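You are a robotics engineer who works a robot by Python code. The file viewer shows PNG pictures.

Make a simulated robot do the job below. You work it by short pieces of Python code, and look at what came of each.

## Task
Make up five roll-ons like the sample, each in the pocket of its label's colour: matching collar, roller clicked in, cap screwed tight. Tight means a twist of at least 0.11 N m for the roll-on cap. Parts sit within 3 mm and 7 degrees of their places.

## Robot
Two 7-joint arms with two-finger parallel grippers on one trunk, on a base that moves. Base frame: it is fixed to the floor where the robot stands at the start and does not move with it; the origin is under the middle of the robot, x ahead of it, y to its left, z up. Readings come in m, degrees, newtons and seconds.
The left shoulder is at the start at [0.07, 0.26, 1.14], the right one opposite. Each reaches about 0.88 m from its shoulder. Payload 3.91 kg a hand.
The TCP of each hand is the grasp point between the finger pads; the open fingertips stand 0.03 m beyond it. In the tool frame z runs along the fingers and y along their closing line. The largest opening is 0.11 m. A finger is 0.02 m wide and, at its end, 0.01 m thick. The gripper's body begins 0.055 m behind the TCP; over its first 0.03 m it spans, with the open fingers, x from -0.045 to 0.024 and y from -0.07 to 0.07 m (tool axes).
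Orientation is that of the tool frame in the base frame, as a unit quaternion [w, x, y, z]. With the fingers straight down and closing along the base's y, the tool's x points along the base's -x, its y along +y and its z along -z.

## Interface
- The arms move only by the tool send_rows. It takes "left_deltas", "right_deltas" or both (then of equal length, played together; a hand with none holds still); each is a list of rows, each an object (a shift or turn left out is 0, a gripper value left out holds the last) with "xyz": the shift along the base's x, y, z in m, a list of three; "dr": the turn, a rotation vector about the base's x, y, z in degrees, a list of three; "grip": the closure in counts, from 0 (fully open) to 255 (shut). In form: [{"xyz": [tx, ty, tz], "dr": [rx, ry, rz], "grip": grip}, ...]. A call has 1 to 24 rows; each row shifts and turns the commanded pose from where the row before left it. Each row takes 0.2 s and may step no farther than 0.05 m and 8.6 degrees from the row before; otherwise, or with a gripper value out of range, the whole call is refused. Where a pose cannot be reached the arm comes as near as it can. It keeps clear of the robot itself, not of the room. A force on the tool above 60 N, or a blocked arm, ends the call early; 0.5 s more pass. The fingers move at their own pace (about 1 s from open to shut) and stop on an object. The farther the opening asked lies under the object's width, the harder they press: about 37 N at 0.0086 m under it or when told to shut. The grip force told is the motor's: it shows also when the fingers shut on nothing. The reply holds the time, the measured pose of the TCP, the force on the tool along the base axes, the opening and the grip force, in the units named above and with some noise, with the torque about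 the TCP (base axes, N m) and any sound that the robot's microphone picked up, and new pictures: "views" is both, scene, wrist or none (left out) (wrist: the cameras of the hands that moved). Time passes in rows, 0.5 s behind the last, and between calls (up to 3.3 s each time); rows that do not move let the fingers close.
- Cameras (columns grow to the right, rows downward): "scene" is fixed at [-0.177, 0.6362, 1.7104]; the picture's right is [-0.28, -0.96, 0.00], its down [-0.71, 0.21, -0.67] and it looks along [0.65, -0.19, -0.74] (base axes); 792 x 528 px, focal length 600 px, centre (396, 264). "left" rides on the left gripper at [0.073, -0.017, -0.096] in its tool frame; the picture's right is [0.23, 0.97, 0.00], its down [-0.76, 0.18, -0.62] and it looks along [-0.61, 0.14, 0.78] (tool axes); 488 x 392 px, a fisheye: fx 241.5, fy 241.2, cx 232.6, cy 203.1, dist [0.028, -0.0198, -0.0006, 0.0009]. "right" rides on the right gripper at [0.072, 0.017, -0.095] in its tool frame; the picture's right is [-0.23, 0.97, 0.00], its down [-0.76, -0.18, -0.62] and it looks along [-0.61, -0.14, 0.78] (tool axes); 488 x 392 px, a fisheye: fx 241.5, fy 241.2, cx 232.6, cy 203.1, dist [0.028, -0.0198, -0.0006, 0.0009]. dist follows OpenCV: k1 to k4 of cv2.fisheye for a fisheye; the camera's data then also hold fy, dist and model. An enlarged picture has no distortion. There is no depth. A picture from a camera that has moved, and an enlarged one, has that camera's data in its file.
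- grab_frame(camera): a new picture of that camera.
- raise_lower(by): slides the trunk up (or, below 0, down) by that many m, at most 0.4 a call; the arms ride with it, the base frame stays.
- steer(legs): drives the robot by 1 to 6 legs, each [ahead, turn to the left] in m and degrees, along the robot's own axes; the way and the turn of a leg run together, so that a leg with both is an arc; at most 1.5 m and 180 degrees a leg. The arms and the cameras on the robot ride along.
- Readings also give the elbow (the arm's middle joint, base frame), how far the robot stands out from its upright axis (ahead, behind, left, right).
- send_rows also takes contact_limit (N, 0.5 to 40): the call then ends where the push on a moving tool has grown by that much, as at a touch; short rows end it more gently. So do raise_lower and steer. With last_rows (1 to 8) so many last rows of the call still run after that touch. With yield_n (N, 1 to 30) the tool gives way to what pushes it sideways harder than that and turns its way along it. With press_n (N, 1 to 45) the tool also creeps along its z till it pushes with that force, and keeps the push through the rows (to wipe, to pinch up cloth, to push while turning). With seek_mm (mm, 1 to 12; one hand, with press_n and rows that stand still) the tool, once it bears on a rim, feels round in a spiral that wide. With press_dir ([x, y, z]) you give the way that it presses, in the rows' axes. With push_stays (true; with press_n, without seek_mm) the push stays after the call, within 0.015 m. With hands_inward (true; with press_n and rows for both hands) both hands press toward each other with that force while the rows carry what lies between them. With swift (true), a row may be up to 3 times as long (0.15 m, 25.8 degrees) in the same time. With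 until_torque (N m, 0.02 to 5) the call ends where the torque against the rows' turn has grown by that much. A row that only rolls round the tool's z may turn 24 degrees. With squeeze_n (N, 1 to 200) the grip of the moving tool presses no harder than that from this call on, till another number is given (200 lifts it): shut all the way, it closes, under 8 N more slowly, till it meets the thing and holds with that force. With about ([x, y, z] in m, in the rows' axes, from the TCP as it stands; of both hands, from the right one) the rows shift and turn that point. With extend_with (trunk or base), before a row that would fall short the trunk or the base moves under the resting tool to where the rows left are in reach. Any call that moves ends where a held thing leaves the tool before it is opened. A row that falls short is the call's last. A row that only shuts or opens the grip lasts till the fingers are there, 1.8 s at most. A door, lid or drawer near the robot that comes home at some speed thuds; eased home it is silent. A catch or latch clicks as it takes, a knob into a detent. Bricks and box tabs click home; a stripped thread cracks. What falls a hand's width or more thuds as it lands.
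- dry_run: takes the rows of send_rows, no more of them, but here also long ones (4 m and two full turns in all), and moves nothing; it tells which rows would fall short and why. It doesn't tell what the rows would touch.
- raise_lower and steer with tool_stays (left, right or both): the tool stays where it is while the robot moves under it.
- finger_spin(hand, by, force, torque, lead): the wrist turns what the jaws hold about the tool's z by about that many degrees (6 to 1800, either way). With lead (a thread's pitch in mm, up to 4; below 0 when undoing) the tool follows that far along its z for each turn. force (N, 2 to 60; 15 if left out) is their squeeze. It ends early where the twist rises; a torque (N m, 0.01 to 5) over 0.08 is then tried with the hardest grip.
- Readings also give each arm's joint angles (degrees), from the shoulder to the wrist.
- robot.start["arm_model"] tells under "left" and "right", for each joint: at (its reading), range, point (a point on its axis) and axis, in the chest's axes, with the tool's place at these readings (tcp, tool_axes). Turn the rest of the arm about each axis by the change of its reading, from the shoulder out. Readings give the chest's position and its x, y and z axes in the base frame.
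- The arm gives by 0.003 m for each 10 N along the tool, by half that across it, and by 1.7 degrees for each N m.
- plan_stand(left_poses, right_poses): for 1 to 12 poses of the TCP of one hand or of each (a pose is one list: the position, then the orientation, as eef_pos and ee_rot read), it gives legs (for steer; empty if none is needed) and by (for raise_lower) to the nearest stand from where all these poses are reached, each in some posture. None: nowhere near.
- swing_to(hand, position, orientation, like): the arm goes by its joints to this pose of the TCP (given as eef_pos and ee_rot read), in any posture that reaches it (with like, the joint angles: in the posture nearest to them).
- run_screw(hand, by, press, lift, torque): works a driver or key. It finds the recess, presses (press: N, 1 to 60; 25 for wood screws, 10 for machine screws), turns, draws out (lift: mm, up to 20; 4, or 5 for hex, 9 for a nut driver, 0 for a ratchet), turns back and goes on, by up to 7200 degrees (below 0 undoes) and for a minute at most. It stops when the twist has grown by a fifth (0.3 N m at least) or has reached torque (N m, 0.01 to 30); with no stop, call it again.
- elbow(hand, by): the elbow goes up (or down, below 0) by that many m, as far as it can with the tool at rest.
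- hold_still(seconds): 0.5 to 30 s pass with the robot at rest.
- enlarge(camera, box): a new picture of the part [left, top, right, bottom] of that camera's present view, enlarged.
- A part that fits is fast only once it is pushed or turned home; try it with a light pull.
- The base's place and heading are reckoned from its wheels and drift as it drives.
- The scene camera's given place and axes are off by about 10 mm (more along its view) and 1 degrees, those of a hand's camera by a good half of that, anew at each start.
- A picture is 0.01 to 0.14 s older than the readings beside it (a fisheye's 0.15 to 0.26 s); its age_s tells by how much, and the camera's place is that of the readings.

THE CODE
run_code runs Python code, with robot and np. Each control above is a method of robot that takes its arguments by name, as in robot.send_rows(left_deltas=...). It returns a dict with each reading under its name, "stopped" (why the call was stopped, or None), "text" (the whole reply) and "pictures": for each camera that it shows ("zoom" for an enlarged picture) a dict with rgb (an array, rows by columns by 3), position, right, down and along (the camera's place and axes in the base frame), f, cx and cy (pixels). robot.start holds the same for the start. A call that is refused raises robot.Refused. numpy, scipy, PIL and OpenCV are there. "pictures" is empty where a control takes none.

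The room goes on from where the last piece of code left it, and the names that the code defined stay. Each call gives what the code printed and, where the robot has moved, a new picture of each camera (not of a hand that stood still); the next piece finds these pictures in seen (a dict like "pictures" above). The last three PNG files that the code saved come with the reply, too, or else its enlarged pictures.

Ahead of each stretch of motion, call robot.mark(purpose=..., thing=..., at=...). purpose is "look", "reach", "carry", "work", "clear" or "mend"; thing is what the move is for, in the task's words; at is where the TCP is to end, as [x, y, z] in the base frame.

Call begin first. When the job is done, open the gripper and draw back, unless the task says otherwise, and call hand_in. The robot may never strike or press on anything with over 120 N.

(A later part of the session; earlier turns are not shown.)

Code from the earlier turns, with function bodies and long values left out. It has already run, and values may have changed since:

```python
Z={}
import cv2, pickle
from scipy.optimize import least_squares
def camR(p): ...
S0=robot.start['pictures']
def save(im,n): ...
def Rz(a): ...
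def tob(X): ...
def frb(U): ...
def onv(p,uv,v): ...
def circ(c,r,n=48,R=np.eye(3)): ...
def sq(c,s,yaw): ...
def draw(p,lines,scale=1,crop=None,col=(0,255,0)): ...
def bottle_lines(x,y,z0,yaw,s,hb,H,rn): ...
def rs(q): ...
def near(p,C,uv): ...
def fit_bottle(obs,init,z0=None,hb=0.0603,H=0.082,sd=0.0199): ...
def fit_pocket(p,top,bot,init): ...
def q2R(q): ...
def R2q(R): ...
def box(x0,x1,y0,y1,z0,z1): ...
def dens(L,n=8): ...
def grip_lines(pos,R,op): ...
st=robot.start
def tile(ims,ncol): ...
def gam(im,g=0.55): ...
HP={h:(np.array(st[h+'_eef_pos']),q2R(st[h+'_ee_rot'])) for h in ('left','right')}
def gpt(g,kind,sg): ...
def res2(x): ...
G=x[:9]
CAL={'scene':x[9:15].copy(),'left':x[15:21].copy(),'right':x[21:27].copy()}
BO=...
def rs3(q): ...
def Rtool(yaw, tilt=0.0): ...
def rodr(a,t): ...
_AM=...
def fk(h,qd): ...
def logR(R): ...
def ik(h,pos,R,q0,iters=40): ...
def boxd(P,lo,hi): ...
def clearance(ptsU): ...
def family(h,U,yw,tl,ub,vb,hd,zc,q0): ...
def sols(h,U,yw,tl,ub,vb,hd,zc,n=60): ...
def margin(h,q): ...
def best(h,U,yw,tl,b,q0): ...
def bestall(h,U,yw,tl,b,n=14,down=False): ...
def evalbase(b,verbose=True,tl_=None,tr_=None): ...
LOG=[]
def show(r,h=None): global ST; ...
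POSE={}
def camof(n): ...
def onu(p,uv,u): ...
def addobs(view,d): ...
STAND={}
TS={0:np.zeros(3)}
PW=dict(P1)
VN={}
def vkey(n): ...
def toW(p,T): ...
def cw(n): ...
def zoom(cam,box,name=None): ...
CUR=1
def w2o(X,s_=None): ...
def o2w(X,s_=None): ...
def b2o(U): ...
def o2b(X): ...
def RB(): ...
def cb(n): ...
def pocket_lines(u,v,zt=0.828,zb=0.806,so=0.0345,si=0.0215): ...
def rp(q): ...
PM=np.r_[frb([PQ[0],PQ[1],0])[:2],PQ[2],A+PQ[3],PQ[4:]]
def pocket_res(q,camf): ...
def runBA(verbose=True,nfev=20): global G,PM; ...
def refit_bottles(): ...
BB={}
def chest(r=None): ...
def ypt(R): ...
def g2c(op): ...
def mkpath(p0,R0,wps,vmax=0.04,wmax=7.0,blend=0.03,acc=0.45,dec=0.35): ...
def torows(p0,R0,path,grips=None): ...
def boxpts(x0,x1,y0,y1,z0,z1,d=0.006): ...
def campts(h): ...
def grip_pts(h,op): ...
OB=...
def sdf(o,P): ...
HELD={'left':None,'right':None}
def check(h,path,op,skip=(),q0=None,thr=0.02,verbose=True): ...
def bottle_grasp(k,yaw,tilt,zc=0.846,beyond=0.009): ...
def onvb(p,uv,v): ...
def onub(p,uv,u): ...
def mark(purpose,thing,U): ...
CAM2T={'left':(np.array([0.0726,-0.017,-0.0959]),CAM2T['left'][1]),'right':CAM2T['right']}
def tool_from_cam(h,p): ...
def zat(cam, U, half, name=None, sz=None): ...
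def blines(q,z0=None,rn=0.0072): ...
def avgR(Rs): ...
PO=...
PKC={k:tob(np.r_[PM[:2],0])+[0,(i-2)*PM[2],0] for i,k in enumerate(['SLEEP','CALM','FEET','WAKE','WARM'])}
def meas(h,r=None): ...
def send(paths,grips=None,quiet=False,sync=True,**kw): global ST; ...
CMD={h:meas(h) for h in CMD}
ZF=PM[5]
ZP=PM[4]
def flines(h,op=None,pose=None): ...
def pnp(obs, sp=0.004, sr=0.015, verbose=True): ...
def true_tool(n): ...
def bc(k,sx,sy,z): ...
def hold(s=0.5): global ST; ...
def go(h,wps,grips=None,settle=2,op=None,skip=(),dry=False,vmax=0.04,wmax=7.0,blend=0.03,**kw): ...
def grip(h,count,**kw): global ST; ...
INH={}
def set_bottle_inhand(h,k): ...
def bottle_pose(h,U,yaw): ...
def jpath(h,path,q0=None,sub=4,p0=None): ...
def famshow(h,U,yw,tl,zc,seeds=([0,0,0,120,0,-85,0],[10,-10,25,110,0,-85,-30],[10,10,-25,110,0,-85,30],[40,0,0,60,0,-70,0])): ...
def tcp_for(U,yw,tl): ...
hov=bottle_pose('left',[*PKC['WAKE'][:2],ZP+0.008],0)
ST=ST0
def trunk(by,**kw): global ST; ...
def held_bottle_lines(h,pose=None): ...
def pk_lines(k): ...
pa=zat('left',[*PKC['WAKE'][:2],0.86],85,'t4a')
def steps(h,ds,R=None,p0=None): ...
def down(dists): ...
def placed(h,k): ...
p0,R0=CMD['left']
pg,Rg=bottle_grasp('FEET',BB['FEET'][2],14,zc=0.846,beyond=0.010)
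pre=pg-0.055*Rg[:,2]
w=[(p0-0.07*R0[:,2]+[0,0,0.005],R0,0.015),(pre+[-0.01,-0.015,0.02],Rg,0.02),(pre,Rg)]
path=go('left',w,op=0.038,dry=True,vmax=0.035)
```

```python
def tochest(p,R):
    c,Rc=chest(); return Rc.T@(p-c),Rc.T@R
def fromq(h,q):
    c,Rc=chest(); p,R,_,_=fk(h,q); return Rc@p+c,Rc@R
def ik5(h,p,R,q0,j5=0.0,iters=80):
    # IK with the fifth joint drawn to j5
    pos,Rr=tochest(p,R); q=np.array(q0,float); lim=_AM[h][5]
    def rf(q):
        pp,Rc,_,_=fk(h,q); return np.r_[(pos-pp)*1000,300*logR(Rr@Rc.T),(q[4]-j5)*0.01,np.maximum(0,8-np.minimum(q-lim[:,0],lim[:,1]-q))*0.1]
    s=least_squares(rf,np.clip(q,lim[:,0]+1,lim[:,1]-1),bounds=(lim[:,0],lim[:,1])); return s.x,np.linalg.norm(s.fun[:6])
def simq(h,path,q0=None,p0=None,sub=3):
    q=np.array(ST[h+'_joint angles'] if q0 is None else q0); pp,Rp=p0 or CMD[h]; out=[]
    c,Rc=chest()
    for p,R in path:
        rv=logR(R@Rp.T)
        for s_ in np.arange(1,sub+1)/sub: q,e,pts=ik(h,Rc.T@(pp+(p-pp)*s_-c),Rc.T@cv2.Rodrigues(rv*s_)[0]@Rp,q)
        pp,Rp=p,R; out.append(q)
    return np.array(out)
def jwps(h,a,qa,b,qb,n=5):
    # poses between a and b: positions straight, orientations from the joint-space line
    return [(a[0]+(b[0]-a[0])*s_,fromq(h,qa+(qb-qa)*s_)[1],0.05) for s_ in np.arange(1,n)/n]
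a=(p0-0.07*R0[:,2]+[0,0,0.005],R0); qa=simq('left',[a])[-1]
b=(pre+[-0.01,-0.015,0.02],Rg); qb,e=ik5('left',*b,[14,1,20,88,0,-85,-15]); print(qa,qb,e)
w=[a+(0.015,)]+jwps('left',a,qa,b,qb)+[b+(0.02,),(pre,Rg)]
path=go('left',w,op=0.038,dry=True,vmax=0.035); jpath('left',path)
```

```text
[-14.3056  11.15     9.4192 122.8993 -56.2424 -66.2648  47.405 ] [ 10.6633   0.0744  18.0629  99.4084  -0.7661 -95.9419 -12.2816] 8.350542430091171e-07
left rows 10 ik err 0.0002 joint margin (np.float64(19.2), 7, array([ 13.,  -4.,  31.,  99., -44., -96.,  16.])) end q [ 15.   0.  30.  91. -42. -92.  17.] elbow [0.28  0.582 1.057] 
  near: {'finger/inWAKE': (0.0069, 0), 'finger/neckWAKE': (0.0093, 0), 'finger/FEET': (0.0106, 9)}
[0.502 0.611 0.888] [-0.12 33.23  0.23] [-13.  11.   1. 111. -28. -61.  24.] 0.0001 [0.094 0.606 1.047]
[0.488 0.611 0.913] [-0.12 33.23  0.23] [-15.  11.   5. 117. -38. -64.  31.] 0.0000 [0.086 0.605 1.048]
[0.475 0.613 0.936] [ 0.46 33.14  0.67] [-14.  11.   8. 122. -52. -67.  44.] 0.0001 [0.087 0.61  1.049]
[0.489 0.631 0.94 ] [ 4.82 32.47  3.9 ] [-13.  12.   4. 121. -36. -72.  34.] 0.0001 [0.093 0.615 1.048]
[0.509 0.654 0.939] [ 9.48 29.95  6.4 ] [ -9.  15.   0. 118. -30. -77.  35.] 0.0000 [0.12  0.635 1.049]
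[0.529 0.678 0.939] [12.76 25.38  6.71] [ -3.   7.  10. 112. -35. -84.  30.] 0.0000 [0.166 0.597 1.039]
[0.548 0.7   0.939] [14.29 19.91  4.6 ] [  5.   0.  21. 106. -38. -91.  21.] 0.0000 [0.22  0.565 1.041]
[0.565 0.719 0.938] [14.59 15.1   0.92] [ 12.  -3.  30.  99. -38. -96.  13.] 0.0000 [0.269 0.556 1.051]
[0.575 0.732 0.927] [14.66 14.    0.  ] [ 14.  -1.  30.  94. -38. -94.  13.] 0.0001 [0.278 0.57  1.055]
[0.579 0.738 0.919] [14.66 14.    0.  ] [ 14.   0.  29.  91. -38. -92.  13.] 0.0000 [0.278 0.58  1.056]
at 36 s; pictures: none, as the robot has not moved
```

```python
def check(h,path,op,skip=(),q0=None,thr=0.02,verbose=True,p0=None):
    c,Rc=chest(); worst={}; Q=simq(h,path,q0,p0); emax=0
    for i,((p,R),q) in enumerate(zip(path,Q)):
        D=grip_pts(h,op[i] if np.ndim(op) else op)
        if HELD[h] is not None: D['held']=HELD[h]
        W={k:(v@R.T+p,0) for k,v in D.items()}
        pp,RR,pts,_=fk(h,q); emax=max(emax,np.linalg.norm(Rc@pp+c-p)+0.3*np.linalg.norm(logR(Rc@RR@R.T))); pts=pts@Rc.T+c
        W['upper']=(np.linspace(pts[1],pts[3],10),0.07); W['fore']=(np.linspace(pts[3],pts[4],10),0.055); W['wrist']=(np.linspace(pts[4],pts[5],4),0.043)
        ax6=Rc@fk(h,q)[3][5]; W['j6']=(np.linspace(pts[5]-0.03*ax6,pts[5]+0.03*ax6,3),0.04)
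        for k,(P,r) in W.items():
            lo=P.min(0)-r-thr; hi=P.max(0)+r+thr
            for n,o in OB.items():
                if n in skip: continue
                if o[0]=='c' and (o[1][0]+o[2]<lo[0] or o[1][0]-o[2]>hi[0] or o[1][1]+o[2]<lo[1] or o[1][1]-o[2]>hi[1] or o[3]<lo[2]): continue
                if o[0]=='b' and ((np.array(o[2])<lo)|(np.array(o[1])>hi)).any(): continue
                d=sdf(o,P).min()-r
                if d<thr and d<worst.get((k,n),(9,))[0]: worst[(k,n)]=(round(d,4),i)
    mg=[margin(h,q) for q in Q]; i=int(np.argmin(mg)); dq=np.abs(np.diff(np.vstack([ST[h+'_joint angles'] if q0 is None else q0,Q]),axis=0)).max(0)
    if verbose: print(h,'rows',len(path),'ik err %.4f'%emax,'joint margin %.0f'%mg[i],i,Q[i].round(0),'end q',Q[-1].round(0),'max dq',dq.round(0),'elbow',pts[3].round(3),'\n  near:',{k[0]+'/'+k[1]:(float(v[0]),v[1]) for k,v in sorted(worst.items(),key=lambda a:a[1][0])})
    return Q[-1],worst
mark('clear','WAKE bottle',a[0])
grip('left',g2c(0.038))
mark('reach','FEET bottle',pg)
r=send({'left':path+[path[-1]]*2})
pa=zat('left',[*BB['FEET'][:2],0.845],60,'t5a'); pb=zat('left',[*PKC['WAKE'][:2],0.86],60,'t5b')
save(np.hstack([draw(pa,blines(BB['FEET'])+flines('left'),1.6),draw(pb,blines([*PKC['WAKE'][:2],0],ZF)+pk_lines('WAKE'),1.6)]),'o1.png')
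```

```text
open 0.0384 gf 0.1 F [-0.   0.9 -0.1] ["left joints allow a turn about the tool's z of: [280.0, -60.0]"]
left U [0.5785 0.7374 0.9182] ypt [14.47 13.89 -0.05] err mm [-0.1 -0.9 -0.6] deg [-0.07  0.1  -0.19] read-cam [-0.4  1.9  2.3] 
  F [-0.6  0.9  0.6] T [0.02 0.03 0.01] open 0.0384 gf 0.0 q [14.9, 0.2, 30.1, 91.1, -41.0, -92.2, 15.6] elbow [0.281 0.581 1.058] chest z 1.415
t 38.9 stopped: None ["left joints allow a turn about the tool's z of: [220.0, -250.0]"]
at 39 s; pictures: scene, left, o1.png
```

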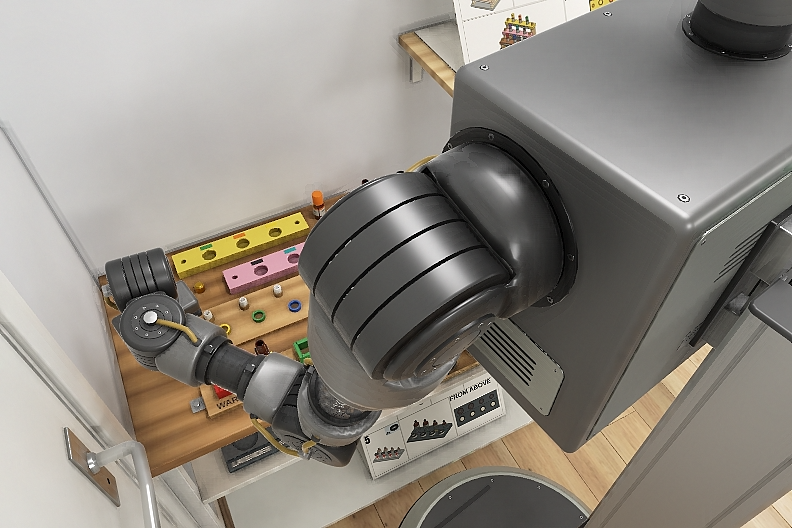

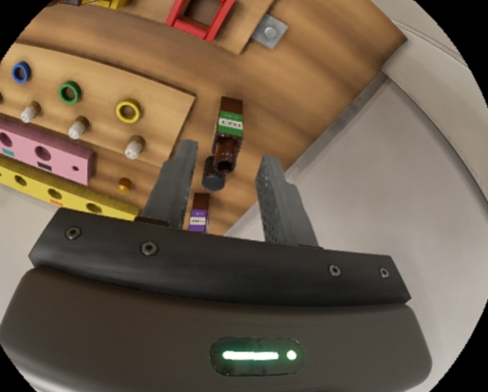

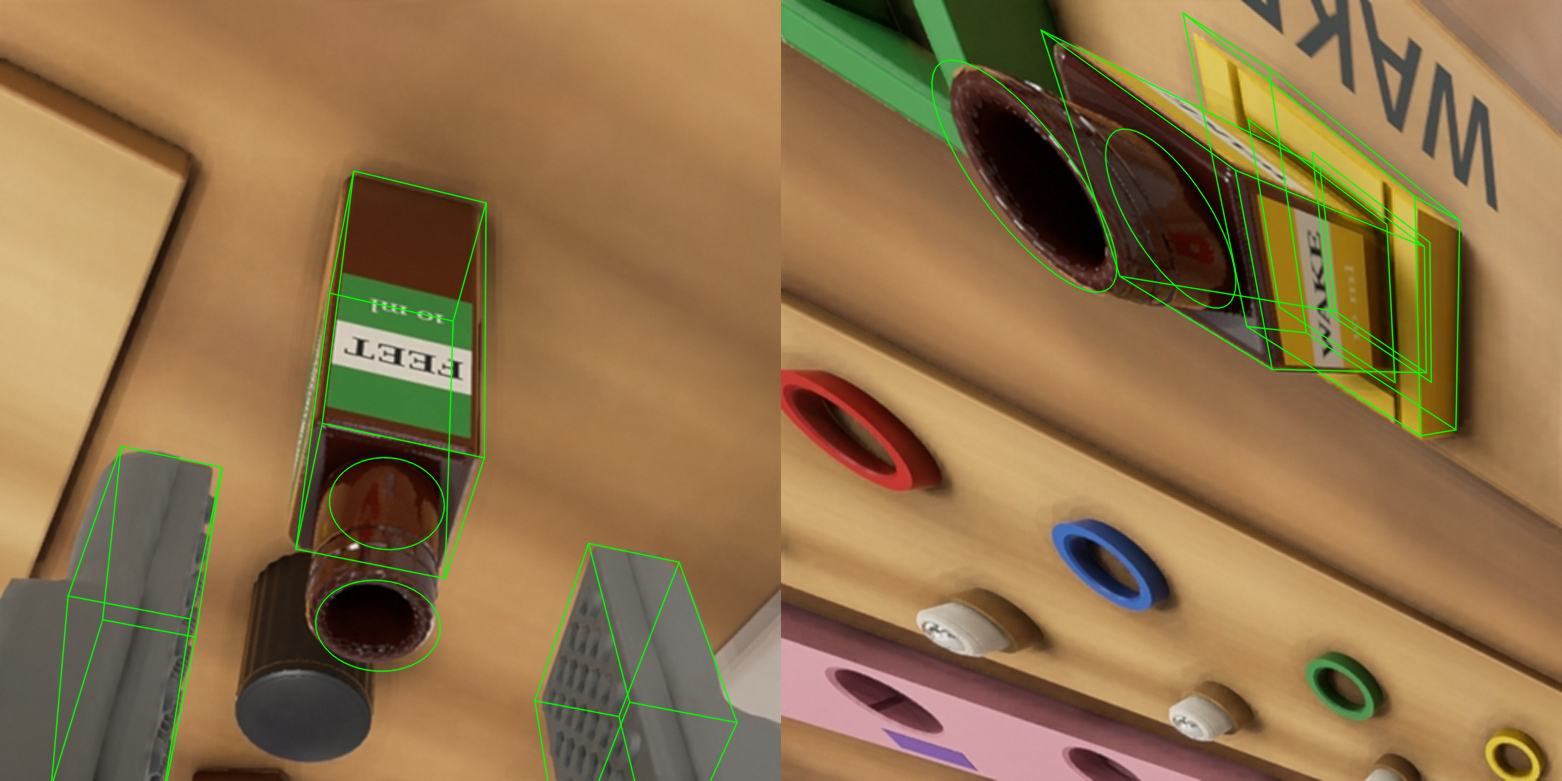

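```python
path=mkpath(*CMD['left'],[(pg+[0,-0.0005,-0.0005],Rg)],vmax=0.016); check('left',path,0.038,skip=('FEET',))
r=send({'left':path})
if not r['stopped']:
    grip('left',255,squeeze_n=20); CMD['left']=meas('left'); set_bottle_inhand('left','FEET')
p0,R0=CMD['left']
hov=bottle_pose('left',[*PKC['FEET'][:2],ZP+0.008],0); up=bottle_pose('left',[*BB['FEET'][:2],0.852],BB['FEET'][2]); via=bottle_pose('left',[0.58,0.585,0.856],3)
w=[up+(0.02,),via+(0.03,),(hov[0]+[0.004,0.002,0.012],hov[1],0.015),hov]
path=go('left',w,op=0.02,dry=True,vmax=0.035)
```

```text
left rows 6 ik err 0.0002 joint margin 24 0 [ 15.   1.  29.  90. -40. -91.  17.] end q [ 14.   8.  19.  79. -34. -79.  20.] max dq [0. 2. 3. 3. 2. 3. 1.] elbow [0.266 0.621 1.059] 
  near: {}
left U [0.5905 0.7426 0.8666] ypt [14.91 13.69  0.06] err mm [-0.9  1.4  1.7] deg [-0.02  0.32  0.26] read-cam [ 0.7  0.8 -1.8] 
  F [0.3 0.  0.3] T [-0.01  0.   -0.01] open 0.0384 gf 0.1 q [13.6, 7.4, 18.9, 79.4, -34.1, -79.6, 20.0] elbow [0.267 0.623 1.058] chest z 1.4149
t 40.6 stopped: None ["left joints allow a turn about the tool's z of: [310.0, -250.0]"]
open 0.0205 gf 18.0 F [-1.  -0.6  0.7] ["left joints allow a turn about the tool's z of: [310.0, -250.0]"]
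in hand [0.0109 0.     0.0645] 13.64
left rows 10 ik err 0.0002 joint margin 14 8 [ -1.  -9.   9. 110. -44. -96.  24.] end q [ -2.  -7.   7. 109. -44. -94.  26.] max dq [4. 3. 5. 5. 3. 6. 3.] elbow [0.185 0.505 1.038] 
  near: {'held/pkFEET': (0.009, 9), 'held/table': (0.0166, 0)}
at 42 s; pictures: scene, left
```

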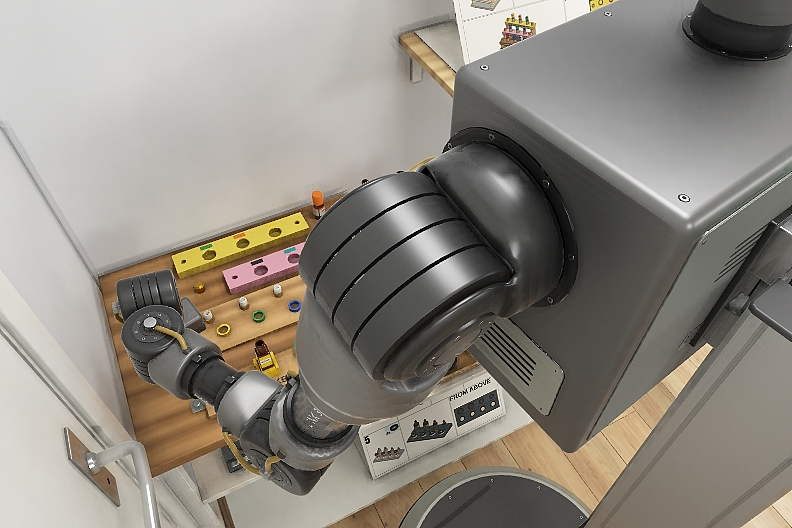

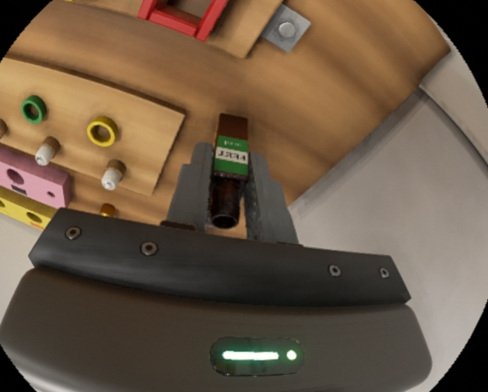

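```python
print(o2b(ST['left_eef_pos']),CMD['left'][0])
def from_reading(p,r,h):
    q=dict(p); R=q2R(r[h+'_ee_rot']); q['position']=np.array(r[h+'_eef_pos'])+R@CAM2T[h][0]; q['right'],q['down'],q['along']=(R@CAM2T[h][1]).T; return q
# closer views for the test
addobs('t2a',{'WAKE':(222,445)}); addobs('t2b',{'FEET':(244,448),'cap_left':(212,376)}); addobs('t2c',{'boltL':(251,199)}); addobs('t2d',{'col_yellow':(256,327),'rol1':(279,439)})
addobs('t5a',{'FEET':(373/1.6,620/1.6),'cap_left':(303/1.6,715/1.6)})
PO+=[('t4a',3,'b',[(329,111),(528,169)],1.6),('t4a',3,'t',[(311,211),(521,267),(285,363)],1.6)]
bak=(dict(CAL),dict(TS),dict(PW),PM.copy(),G.copy(),dict(VN),dict(HP)); Z0={n:dict(Z[n]) for n in Z}
runBA(False)
for n in Z:
    h=camof(n)
    if h!='scene' and n!='_': Z[n]=from_reading(Z[n],POSE.get(n,st),h)
HP={h:(np.array(st[h+'_eef_pos']),q2R(st[h+'_ee_rot'])) for h in HP}
runBA(True)
```

```text
[0.5907 0.7434 0.8655] [0.5915 0.7423 0.866 ]
cost 165.95541613889674 704
G [ 0.0465  0.0256 -0.0644  0.0236  0.0098  0.0562  0.03    0.0556 -0.0558]
{'scene': array([-0.0029, -0.0031,  0.0122, -0.0309, -0.0002, -0.0018]), 'left': array([-0.0002,  0.0056, -0.0027,  0.0004,  0.0148,  0.0134]), 'right': array([ 0.006 , -0.0068, -0.0157,  0.0008,  0.0105,  0.0017])}
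sd [0.0019 0.0016 0.0011 0.0016 0.0018 0.0011 0.0002 0.0005 0.0007 0.002  0.0012 0.001  0.0002 0.0005 0.0007 0.0017 0.0013 0.0012 0.0008 0.0008 0.0015]
TS {0: array([0., 0., 0.]), 1: array([ 0.0255, -0.0108, -0.0217])}
PM [0.4106 0.6284 0.0717 0.1885 0.8345 0.8132 0.0343 0.0222 0.8133 0.8332]
cost 177.44393628861917 704
G [ 0.0459  0.0252 -0.0634  0.0238  0.0097  0.0556  0.03    0.0548 -0.055 ]
{'scene': array([-0.0035,  0.0029,  0.0124, -0.0254, -0.0019, -0.0004]), 'left': array([-0.0002,  0.005 , -0.0011, -0.0011,  0.0149,  0.013 ]), 'right': array([ 0.0057, -0.0074, -0.014 , -0.0027,  0.0126,  0.0026])}
sd [0.0019 0.0016 0.0011 0.0016 0.0018 0.0011 0.0002 0.0004 0.0006 0.0019 0.0013 0.001  0.0002 0.0005 0.0007 0.0017 0.0013 0.0011 0.0007 0.0008 0.0015]
TS {0: array([0., 0., 0.]), 1: array([ 0.0262, -0.0097, -0.0226])}
PM [0.4127 0.6307 0.0719 0.189  0.8324 0.8111 0.0344 0.0222 0.8113 0.8311]
b [('col_purple', [1.4, 4.2]), ('col_red', [0.8, 5.5]), ('col_blue', [0.6, 6.2])]
l6 [('teal', [1.1, 3.2])]
n3 [('cap_r1', [2.8, 1.6])]
s1a [('cap_mid', [0.4, 4.5])]
s1c [('cap_left', [-1.4, 3.1])]
s1d [('WAKE', [0.5, 4.2])]
t1b [('boltL', [4.1, 0.6])]
view noise [('left', [0.0, -0.0, 0.0001, 0.0, -0.0007, -0.0004]), ('left', [0.0004, 0.0001, 0.0001, -0.0005, 0.0032, 0.0009]), ('right', [0.0, -0.0, 0.0, 0.0002, 0.0006, -0.0002]), ('right', [0.0005, 0.0, -0.0001, -0.0002, 0.003, 0.0039]), ('right', [-0.0005, 0.0001, -0.0002, 0.0, -0.0013, 0.0002]), ('left', [0.0012, -0.0011, 0.0001, 0.0009, 0.0012, 0.0003]), ('right', [0.0001, 0.0004, -0.0, -0.0005, 0.0001, 0.0]), ('left', [-0.0004, -0.0003, 0.0001, -0.0005, -0.0002, 0.0002]), ('left', [0.0, -0.0001, 0.0004, 0.0001, 0.0004, -0.0004]), ('left', [-0.0001, 0.0, -0.0003, 0.0003, -0.0002, 0.0]), ('left', [-0.0006, -0.0007, -0.0001, 0.001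, -0.0008, -0.0001])]
[ 0.4  0.6  1.1 -0.  -0.2  0.3  1.9  1.   0.6 -0.3  0.4 -0.7 -0.4  0.3 -0.2  0.5  1.   0.   2.3 -0.1 -2.1 -0.8  0.2 -0.6 -1.1 -0.1  0.3  0.3 -0.6
 -1.6 -0.8 -1.1 -1.4 -0.6  0.7  0.1 -1.9 -0.1 -0.5 -0.3 -0.2 -0.6 -0.1  0.   2.4 -0.5  1.1  0.7 -0.2  0.6 -0.9 -0.1 -1.5 -0.5 -1.1 -0.1  0.9  0.4
  1.1 -0.5  0.9 -0.7 -2.9  0.9  0.5  0.5 -2.8 -0.3  1.4  0.2 -0.1  0.1 -0.  -1.4 -2.   4.  -3.2  1.6 -0.4 -0.1  0.7  0.8  0.4 -0.3 -0.5 -0.7 -2.3
  0.5 -1.3  0.9  0.  -0.8  1.  -1.8  0.5  0.6 -1.2 -1.  -0.1 -0.6  0.8  0.8 -0.   0.9  1.2 -0.1  0.9 -1.7 -1.3 -1.4  0.3 -2.6  0.8 -0.1  0.1 -0.4
  0.9 -0.5  0.1 -1.1 -1.3 -1.2  0.4 -1.8  0.3  0.9 -0.9 -0.7 -0.4 -0.1 -1.  -0.9  0.7 -1.4  1.2 -0.3 -1.3 -0.4  2.1 -1.2  1.9 -1.3  1.3  1.7 -1.1
  0.8 -2.   1.   2.3  0.9 -1.5 -1.7 -2.1  0.8  2.7 -0.4 -0.8 -1.6  3.7 -0.3  0.  -0.9 -1.  -1.6 -0.9 -0.3  1.8 -0.2 -1.   0.2  1.4  0.8 -0.5 -0.3]
at 42 s; pictures: none, as the robot has not moved
```

```python
def fuse(p,r,h):
    q=from_reading(p,r,h); o=dict(p)
    if np.linalg.norm(q['position']-p['position'])>0.006: return o
    o['position']=(p['position']+q['position'])/2; o['right'],o['down'],o['along']=avgR([camR(p),camR(q)]).T; return o
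for n in Z:
    h=camof(n)
    if h!='scene' and n!='_': Z[n]=fuse(Z0[n],POSE.get(n,st),h)
for h in HP:
    p=fuse(S0[h],st,h); R=camR(p)@CAM2T[h][1].T; HP[h]=(p['position']-R@CAM2T[h][0],R)
def zoom(cam,box,name=None):
    p=robot.enlarge(camera=cam,box=[float(b) for b in box])['pictures']['zoom']; p['cam']=cam
    if cam!='scene': p=fuse(p,ST,cam)
    if name: Z[name]=p; POSE[name]={k:v for k,v in ST.items() if k not in('pictures','text')}; STAND[name]=CUR; VN.pop(name,None)
    return p
def meas(h,r=None):
    return tool_from_cam(h,fuse(robot.grab_frame(camera=h)['pictures'][h],ST,h))
runBA(False); A=PM[3]; ZF=PM[5]; ZP=PM[4]; ZT=ZF-0.012
BO={k:BO[k] for k in BO}; refit_bottles()
PKC={k:tob(np.r_[PM[:2],0])+[0,(i-2)*PM[2],0] for i,k in enumerate(['SLEEP','CALM','FEET','WAKE','WARM'])}; print(PKC)
CMD={h:meas(h) for h in CMD}; set_bottle_inhand('left','FEET')
hov=bottle_pose('left',[*PKC['FEET'][:2],ZP+0.008],0); up=bottle_pose('left',[*BB['FEET'][:2],0.852],BB['FEET'][2]); via=bottle_pose('left',[0.58,0.585,0.856],3)
w=[up+(0.02,),via+(0.03,),(hov[0]+[0.004,0.002,0.012],hov[1],0.015),hov]
mark('carry','FEET bottle',bottle_pose('left',[*PKC['FEET'][:2],ZF],0)[0])
r=go('left',w,op=0.02,vmax=0.035)
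pa=zat('left',[*PKC['FEET'][:2],0.86],70,'t6a'); save(np.hstack([draw(pa,[],1.6),draw(pa,held_bottle_lines('left')+pk_lines('FEET'),1.6)]),'o1.png')
print('base',(CMD['left'][0]+CMD['left'][1]@INH['left'][0]))
```

```text
cost 164.30170268472943 704
G [ 0.0462  0.0254 -0.0639  0.0237  0.0097  0.0559  0.03    0.0552 -0.0554]
{'scene': array([-0.003 , -0.0002,  0.0123, -0.0281, -0.0012, -0.0009]), 'left': array([-0.0002,  0.0053, -0.0019, -0.0001,  0.015 ,  0.0133]), 'right': array([ 0.0059, -0.0071, -0.0149, -0.0009,  0.0115,  0.0022])}
sd [0.0018 0.0016 0.0011 0.0016 0.0018 0.0011 0.0002 0.0004 0.0006 0.0019 0.0013 0.001  0.0002 0.0005 0.0007 0.0017 0.0013 0.0011 0.0008 0.0008 0.0015]
TS {0: array([0., 0., 0.]), 1: array([ 0.0259, -0.0102, -0.0224])}
PM [0.4117 0.6296 0.0718 0.1886 0.8335 0.8122 0.0343 0.0222 0.8123 0.8322]
WAKE [  0.5419   0.8011 -40.0581] [0.5417 0.8007 0.8826] 5.4
FEET [ 0.5969  0.7436 14.7497] [0.597  0.7436 0.8824] 4.2
SLEEP [ 0.7326  0.7726 26.9752] [0.7328 0.773  0.8825] 4.8
CALM [ 0.7784 -0.2637 31.796 ] [ 0.7784 -0.2637  0.8826] 3.6
WARM [  0.8087   0.2957 -16.8515] [0.8077 0.2953 0.8826] 2.8
{'SLEEP': array([0.5225, 0.3976, 0.    ]), 'CALM': array([0.5225, 0.4694, 0.    ]), 'FEET': array([0.5225, 0.5412, 0.    ]), 'WAKE': array([0.5225, 0.613 , 0.    ]), 'WARM': array([0.5225, 0.6848, 0.    ])}
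in hand [0.0106 0.     0.0649] 13.68
left rows 10 ik err 0.0002 joint margin 14 8 [ -1.  -9.   9. 110. -44. -96.  24.] end q [ -2.  -7.   7. 109. -44. -94.  27.] max dq [4. 3. 5. 5. 3. 6. 3.] elbow [0.185 0.507 1.038] 
  near: {'held/pkFEET': (0.0083, 9), 'held/table': (0.016, 0)}
left U [0.518  0.541  0.9065] ypt [ 0.09 13.74 -0.04] err mm [ 0.7 -0.2 -0.6] deg [-0.04 -0.06  0.09] read-cam [-0.4  0.4  0.3] 
  F [ 0.9  0.1 -0.8] T [ 0.05 -0.03 -0.01] open 0.0205 gf 17.6 q [-2.0, -6.8, 6.8, 108.4, -45.3, -93.5, 27.7] elbow [0.184 0.506 1.04 ] chest z 1.4156
t 44.6 stopped: None ["left joints allow a turn about the tool's z of: [40.0, -220.0]"]
base [0.5232 0.541  0.8409]
at 45 s; pictures: scene, left, o1.png
```

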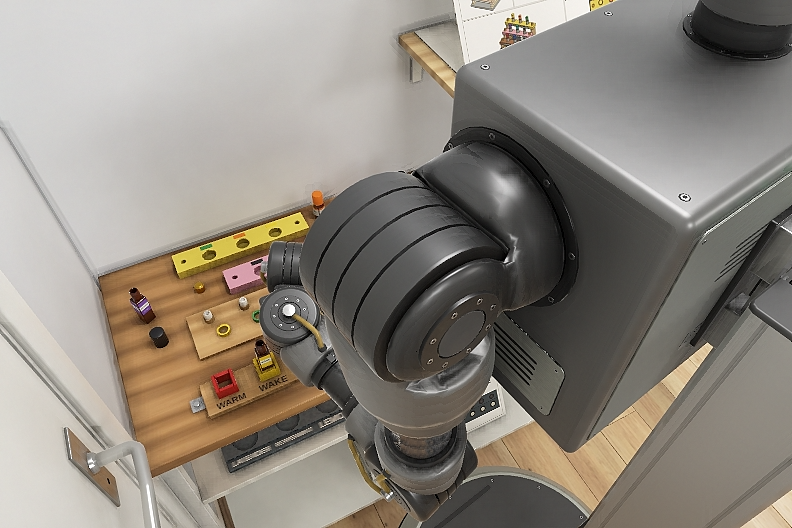

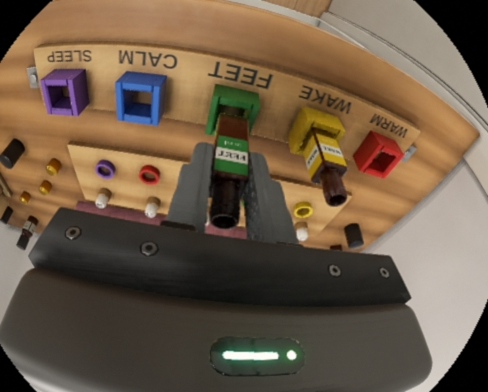

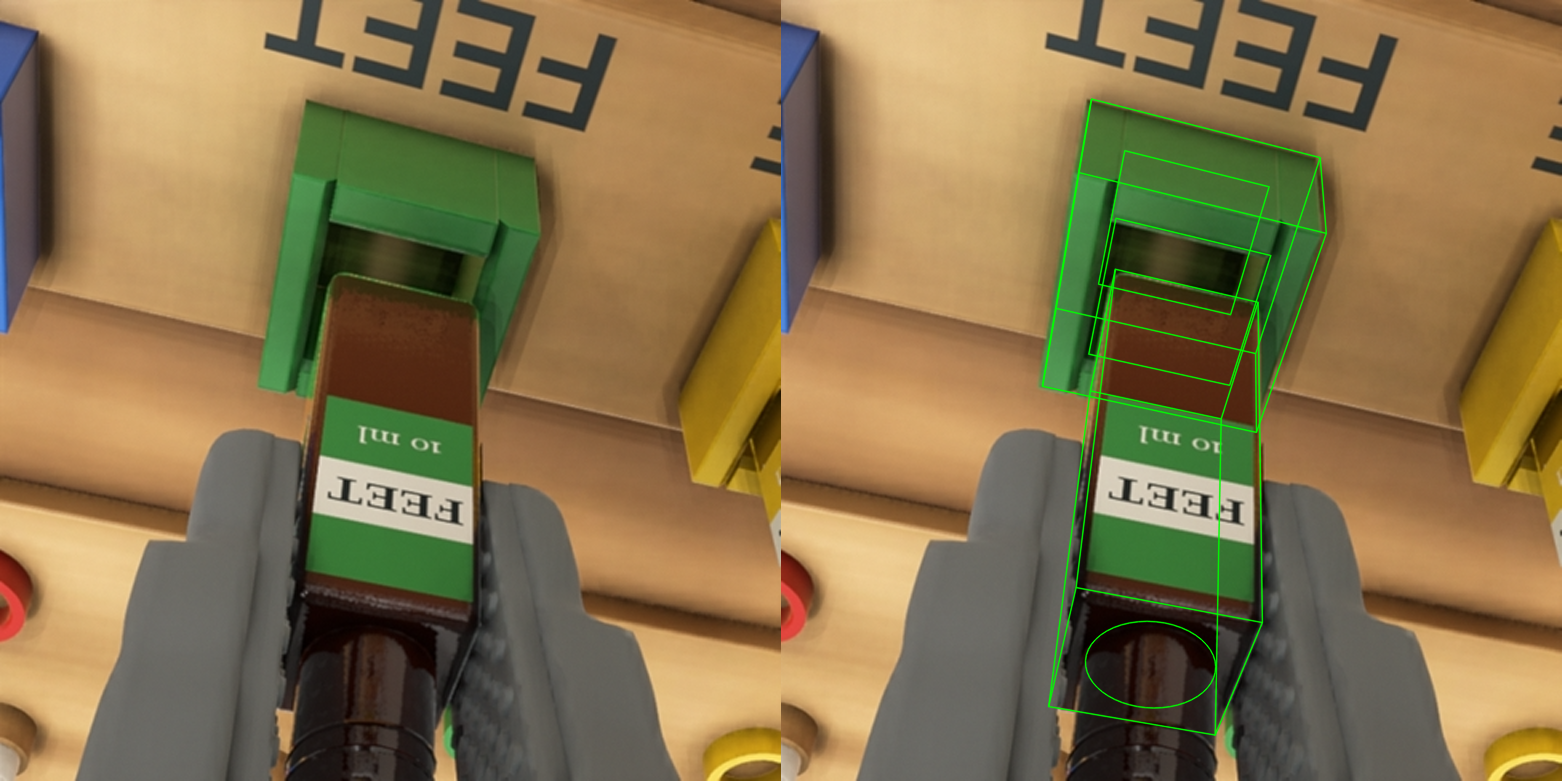

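```python
def seat(h,k,duv=(0,0),yaw=0):
    p,R=CMD[h]; R=Rtool(yaw,INH[h][1]); base=p+R@INH[h][0]; d=np.r_[PKC[k][:2]-base[:2]+duv,-0.002]; left=base[2]-0.002-ZF
    n=int(np.ceil((left-0.004)/0.005)); ds=[(left-0.004)/n]*n+[0.002]+[0.001]*5
    r=send({h:steps(h,[d]+down(ds),R=R)},contact_limit=4)
    base=CMD[h][0]+CMD[h][1]@INH[h][0]; print('base',base); return abs(base[2]-ZF)<0.0025
ok=seat('left','FEET',(0,-0.0003))
if ok:
    placed('left','FEET'); p0,R0=CMD['left']
    pg,Rg=bottle_grasp('SLEEP',BB['SLEEP'][2],22,zc=0.846,beyond=0.010); pre=pg-0.053*Rg[:,2]
    a=(p0-0.064*R0[:,2],R0); b=(pre+[-0.012,-0.014,0.018],Rg)
    w=[a+(0.012,),b+(0.02,),(pre,Rg)]
    path=go('left',w,op=0.038,dry=True,vmax=0.04); check('left',path+mkpath(pre,Rg,[(pg,Rg)],vmax=0.016),0.038,skip=('SLEEP',))
```

```text
left U [0.5169 0.5401 0.8783] ypt [-0.5  13.74 -0.03] err mm [-0.5 -0.8  3.5] deg [-0.03 -0.06 -0.5 ] read-cam [-0.1  0.   0.6] 
  F [0.5 0.4 0.6] T [-0.02 -0.04  0.02] open 0.0205 gf 17.4 q [-2.3, -0.4, 0.1, 103.6, -43.2, -87.0, 33.3] elbow [0.178 0.546 1.039] chest z 1.4155
t 47.7 stopped: stopped in row 12 (left hand): the force on the tool changed by as much as was asked; the commanded pose now lies on the row's line, as far along as the tool got ["left joints allow a turn about the tool's z of: [240.0, -240.0]", "stopped in row 12 (left hand): the force on the tool changed by as much as was asked; the commanded pose now lies on the row's line, as far along as the tool got"]
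base [0.522  0.5401 0.8127]
left rows 11 ik err 0.0002 joint margin 10 1 [ -3. -13.  12. 114. -46. -98.  21.] end q [ 28.  14.  -0.  65. -24. -71.  37.] max dq [4. 8. 8. 8. 4. 7. 9.] elbow [0.344 0.67  1.107] 
  near: {'finger/inFEET': (0.0068, 0), 'finger/SLEEP': (0.0092, 10), 'finger/neckFEET': (0.0094, 0), 'finger/neckWAKE': (0.0188, 2)}
left rows 16 ik err 0.0002 joint margin 10 1 [ -3. -13.  12. 114. -46. -98.  21.] end q [ 34.  15.  -6.  47. -17. -57.  34.] max dq [4. 8. 8. 8. 4. 7. 9.] elbow [0.373 0.674 1.127] 
  near: {'finger/inFEET': (0.0068, 0), 'finger/neckFEET': (0.0094, 0), 'body/wall': (0.017, 15), 'finger/neckWAKE': (0.0188, 2)}
at 48 s; pictures: scene, left
```

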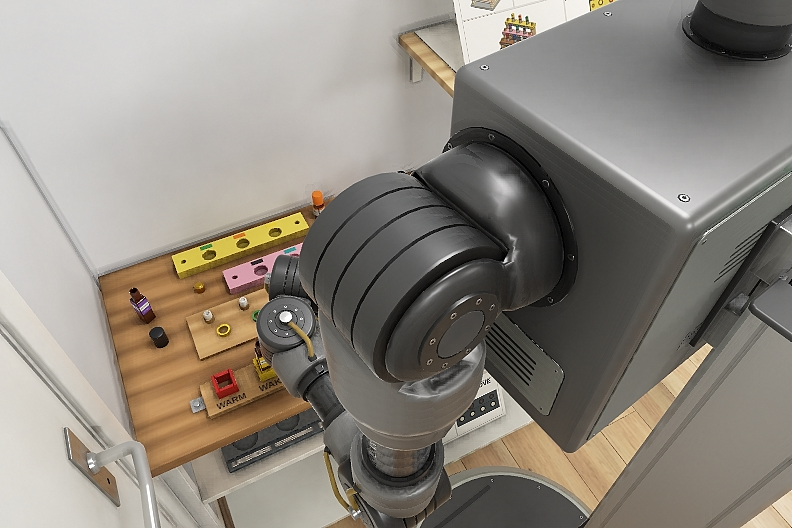

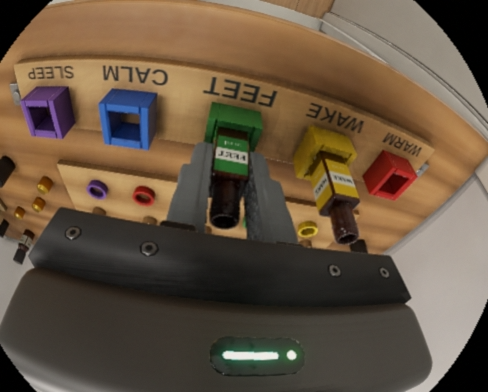

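```python
_check=check
def lagged(h,path,tau=0.12,sub=4,p0=None):
    pp,Rp=p0 or CMD[h]; pf,Rf=pp.copy(),Rp.copy(); out=[]; al=1-np.exp(-0.2/sub/tau)
    for p,R in list(path)+[path[-1]]*2:
        rv=logR(R@Rp.T)
        for s_ in np.arange(1,sub+1)/sub:
            pt=pp+(p-pp)*s_; Rt=cv2.Rodrigues(rv*s_)[0]@Rp
            pf=pf+al*(pt-pf); Rf=cv2.Rodrigues(al*logR(Rt@Rf.T))[0]@Rf; out.append((pf,Rf))
        pp,Rp=p,R
    return out
def check(h,path,op,skip=(),q0=None,thr=0.02,verbose=True,p0=None):
    q,w=_check(h,path,op,skip,q0,thr,verbose,p0)
    _,w2=_check(h,lagged(h,path,p0=p0),op if not np.ndim(op) else np.repeat(list(op)+[op[-1]]*2,4),skip,q0,thr,False,p0)
    worse={k[0]+'/'+k[1]:(float(v[0]),v[1]/4) for k,v in w2.items() if v[0]<w.get(k,(thr,))[0]-0.001}
    if verbose and worse: print('  with lag:',worse)
    for k,v in w2.items():
        if v[0]<w.get(k,(9,))[0]: w[k]=v
    return q,w
a=(p0-0.068*R0[:,2],R0)
w=[a+(0.012,),b+(0.02,),(pre,Rg)]
path=mkpath(*CMD['left'],w,vmax=0.035); q,wo=check('left',path,0.038)
if min(v[0] for v in wo.values())>0.005:
    mark('clear','FEET bottle',a[0]); grip('left',g2c(0.038))
    mark('reach','SLEEP bottle',pg); r=send({'left':path+[path[-1]]*2})
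    pa=zat('left',[*BB['SLEEP'][:2],0.845],60,'t7a')
    save(draw(pa,blines(BB['SLEEP'])+flines('left'),1.6),'o1.png')
```

```text
left rows 13 ik err 0.0001 joint margin 8 2 [  -2.  -15.   14.  116.  -45. -101.   18.] end q [ 28.  14.  -0.  65. -23. -71.  37.] max dq [4. 7. 7. 7. 4. 6. 7.] elbow [0.344 0.67  1.107] 
  near: {'finger/inFEET': (0.0068, 0), 'finger/SLEEP': (0.0092, 12), 'finger/neckFEET': (0.0094, 1), 'finger/neckWAKE': (0.0165, 3)}
  with lag: {'finger/pkFEET': (0.0148, 0.0), 'finger/neckWAKE': (0.0154, 4.5)}
open 0.0384 gf 0.0 F [-0.1  0.   0.3] ["left joints allow a turn about the tool's z of: [240.0, -240.0]"]
left U [0.708  0.7614 0.9128] ypt [27.14 22.22 -0.03] err mm [-0.2  1.2 -0.9] deg [ 0.07 -0.21  0.16] read-cam [-0.3  0.1 -0.5] 
  F [0.1 0.5 0.1] T [ 0.02  0.02 -0.01] open 0.0384 gf 0.1 q [27.2, 10.6, 3.6, 66.2, -11.8, -72.1, 22.9] elbow [0.344 0.646 1.101] chest z 1.4158
t 52.0 stopped: None ["left joints allow a turn about the tool's z of: [330.0, -310.0]"]
at 52 s; pictures: scene, left, o1.png
```

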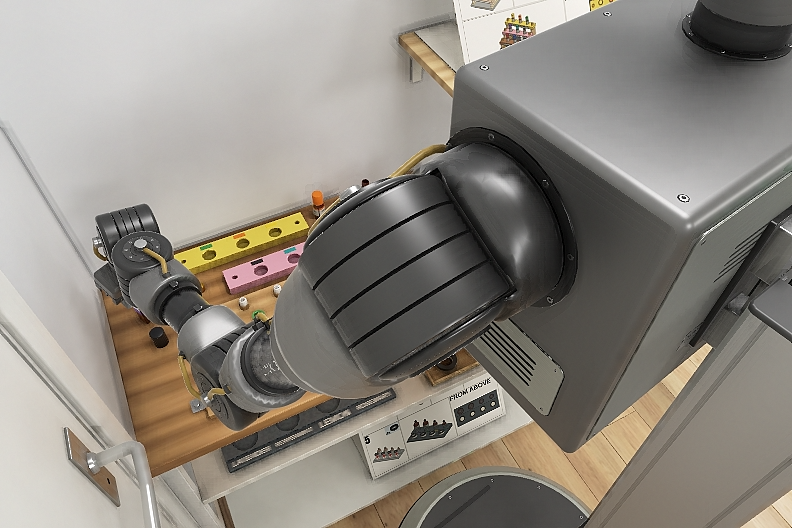

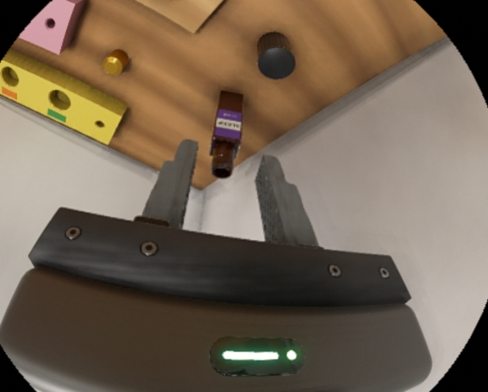

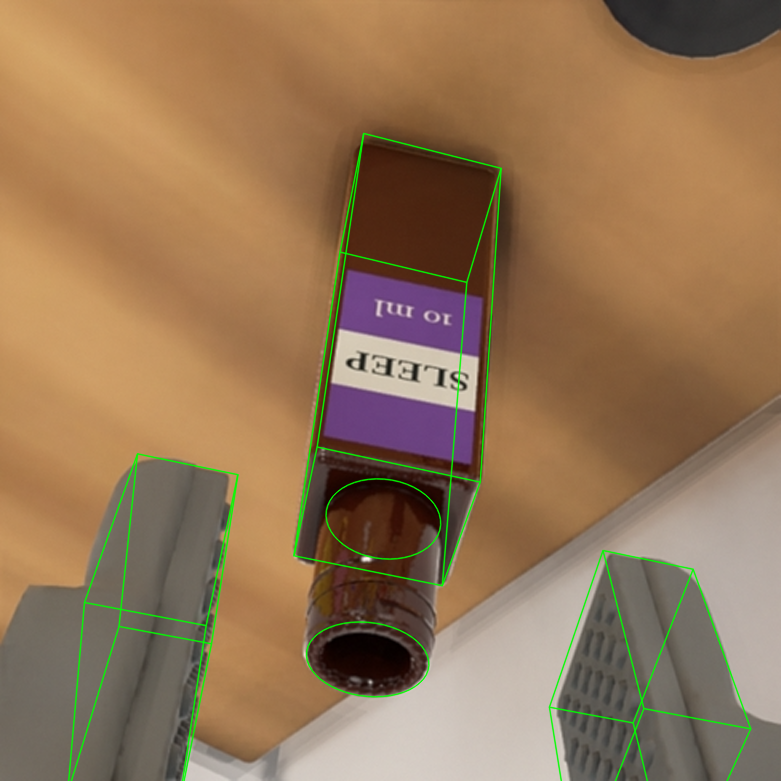

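```python
path=mkpath(*CMD['left'],[(pg,Rg)],vmax=0.016); check('left',path,0.038,skip=('SLEEP',))
r=send({'left':path})
if not r['stopped']:
    grip('left',255,squeeze_n=20); CMD['left']=meas('left'); set_bottle_inhand('left','SLEEP')
    hov=bottle_pose('left',[*PKC['SLEEP'][:2],ZP+0.008],0); up=bottle_pose('left',[BB['SLEEP'][0]-0.004,BB['SLEEP'][1]-0.006,0.86],BB['SLEEP'][2]); via=bottle_pose('left',[0.615,0.48,0.865],4)
    w=[up+(0.025,),via+(0.04,),(hov[0]+[0.006,0.003,0.014],hov[1],0.015),hov]
    path=mkpath(*CMD['left'],w,vmax=0.04); q,wo=check('left',path,0.02)
    if 0.017<ST['left_opening']<0.022 and min(v[0] for k,v in wo.items() if k!=('held','table'))>0.005:
        mark('carry','SLEEP bottle',bottle_pose('left',[*PKC['SLEEP'][:2],ZF],0)[0]); r=send({'left':path+[path[-1]]*2})
        pa=zat('left',[*PKC['SLEEP'][:2],0.86],70,'t8a'); save(np.hstack([draw(pa,[],1.6),draw(pa,held_bottle_lines('left')+pk_lines('SLEEP'),1.6)]),'o1.png')
        print('base',(CMD['left'][0]+CMD['left'][1]@INH['left'][0]))
```

```text
left rows 5 ik err 0.0003 joint margin 34 0 [ 28.  11.   3.  64. -11. -70.  23.] end q [ 33.  11.   0.  48.  -9. -59.  21.] max dq [2. 0. 1. 5. 1. 4. 0.] elbow [0.374 0.655 1.121] 
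  near: {'body/wall': (0.017, 4)}
left U [0.7271 0.7696 0.8645] ypt [27.1  22.23 -0.07] err mm [ 1.1  0.4 -0.1] deg [ 0.04 -0.23  0.12] read-cam [-0.6 -0.2 -0.3] 
  F [ 0.4 -0.3 -0.3] T [0.04 0.01 0.  ] open 0.0384 gf 0.2 q [32.7, 11.1, -0.1, 48.0, -8.5, -59.2, 21.5] elbow [0.371 0.657 1.12 ] chest z 1.4158
t 53.2 stopped: None ["left joints allow a turn about the tool's z of: [330.0, -310.0]"]
open 0.0205 gf 17.5 F [ 0.9 -0.8 -0.2] ["left joints allow a turn about the tool's z of: [330.0, -310.0]"]
in hand [0.0175 0.     0.0619] 21.8
left rows 15 ik err 0.0003 joint margin 27 7 [ 13.   4. -12.  94. -13. -84.  26.] end q [  9.  13. -53. 107.  -5. -86.  50.] max dq [4. 3. 8. 9. 2. 7. 6.] elbow [0.23 0.62 1.05] 
  near: {'held/pkSLEEP': (0.0083, 14), 'held/table': (0.017, 0), 'body/wall': (0.0182, 0)}
  with lag: {'body/wall': (0.0166, 0.0), 'held/table': (0.0018, 0.0)}
left U [0.5154 0.3967 0.9069] ypt [ 0.3  21.57  0.18] err mm [-0.3 -1.   1.4] deg [0.18 0.23 0.3 ] read-cam [-0.2  0.2 -0.3] 
  F [-0.1 -0.1 -0.1] T [ 0.01 -0.01  0.02] open 0.0204 gf 17.2 q [9.9, 13.2, -54.0, 107.2, -3.2, -87.3, 49.6] elbow [0.233 0.621 1.049] chest z 1.4158
t 57.9 stopped: None ["left joints allow a turn about the tool's z of: [290.0, -190.0]"]
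base [0.5219 0.3969 0.8429]
at 58 s; pictures: scene, left, o1.png
```

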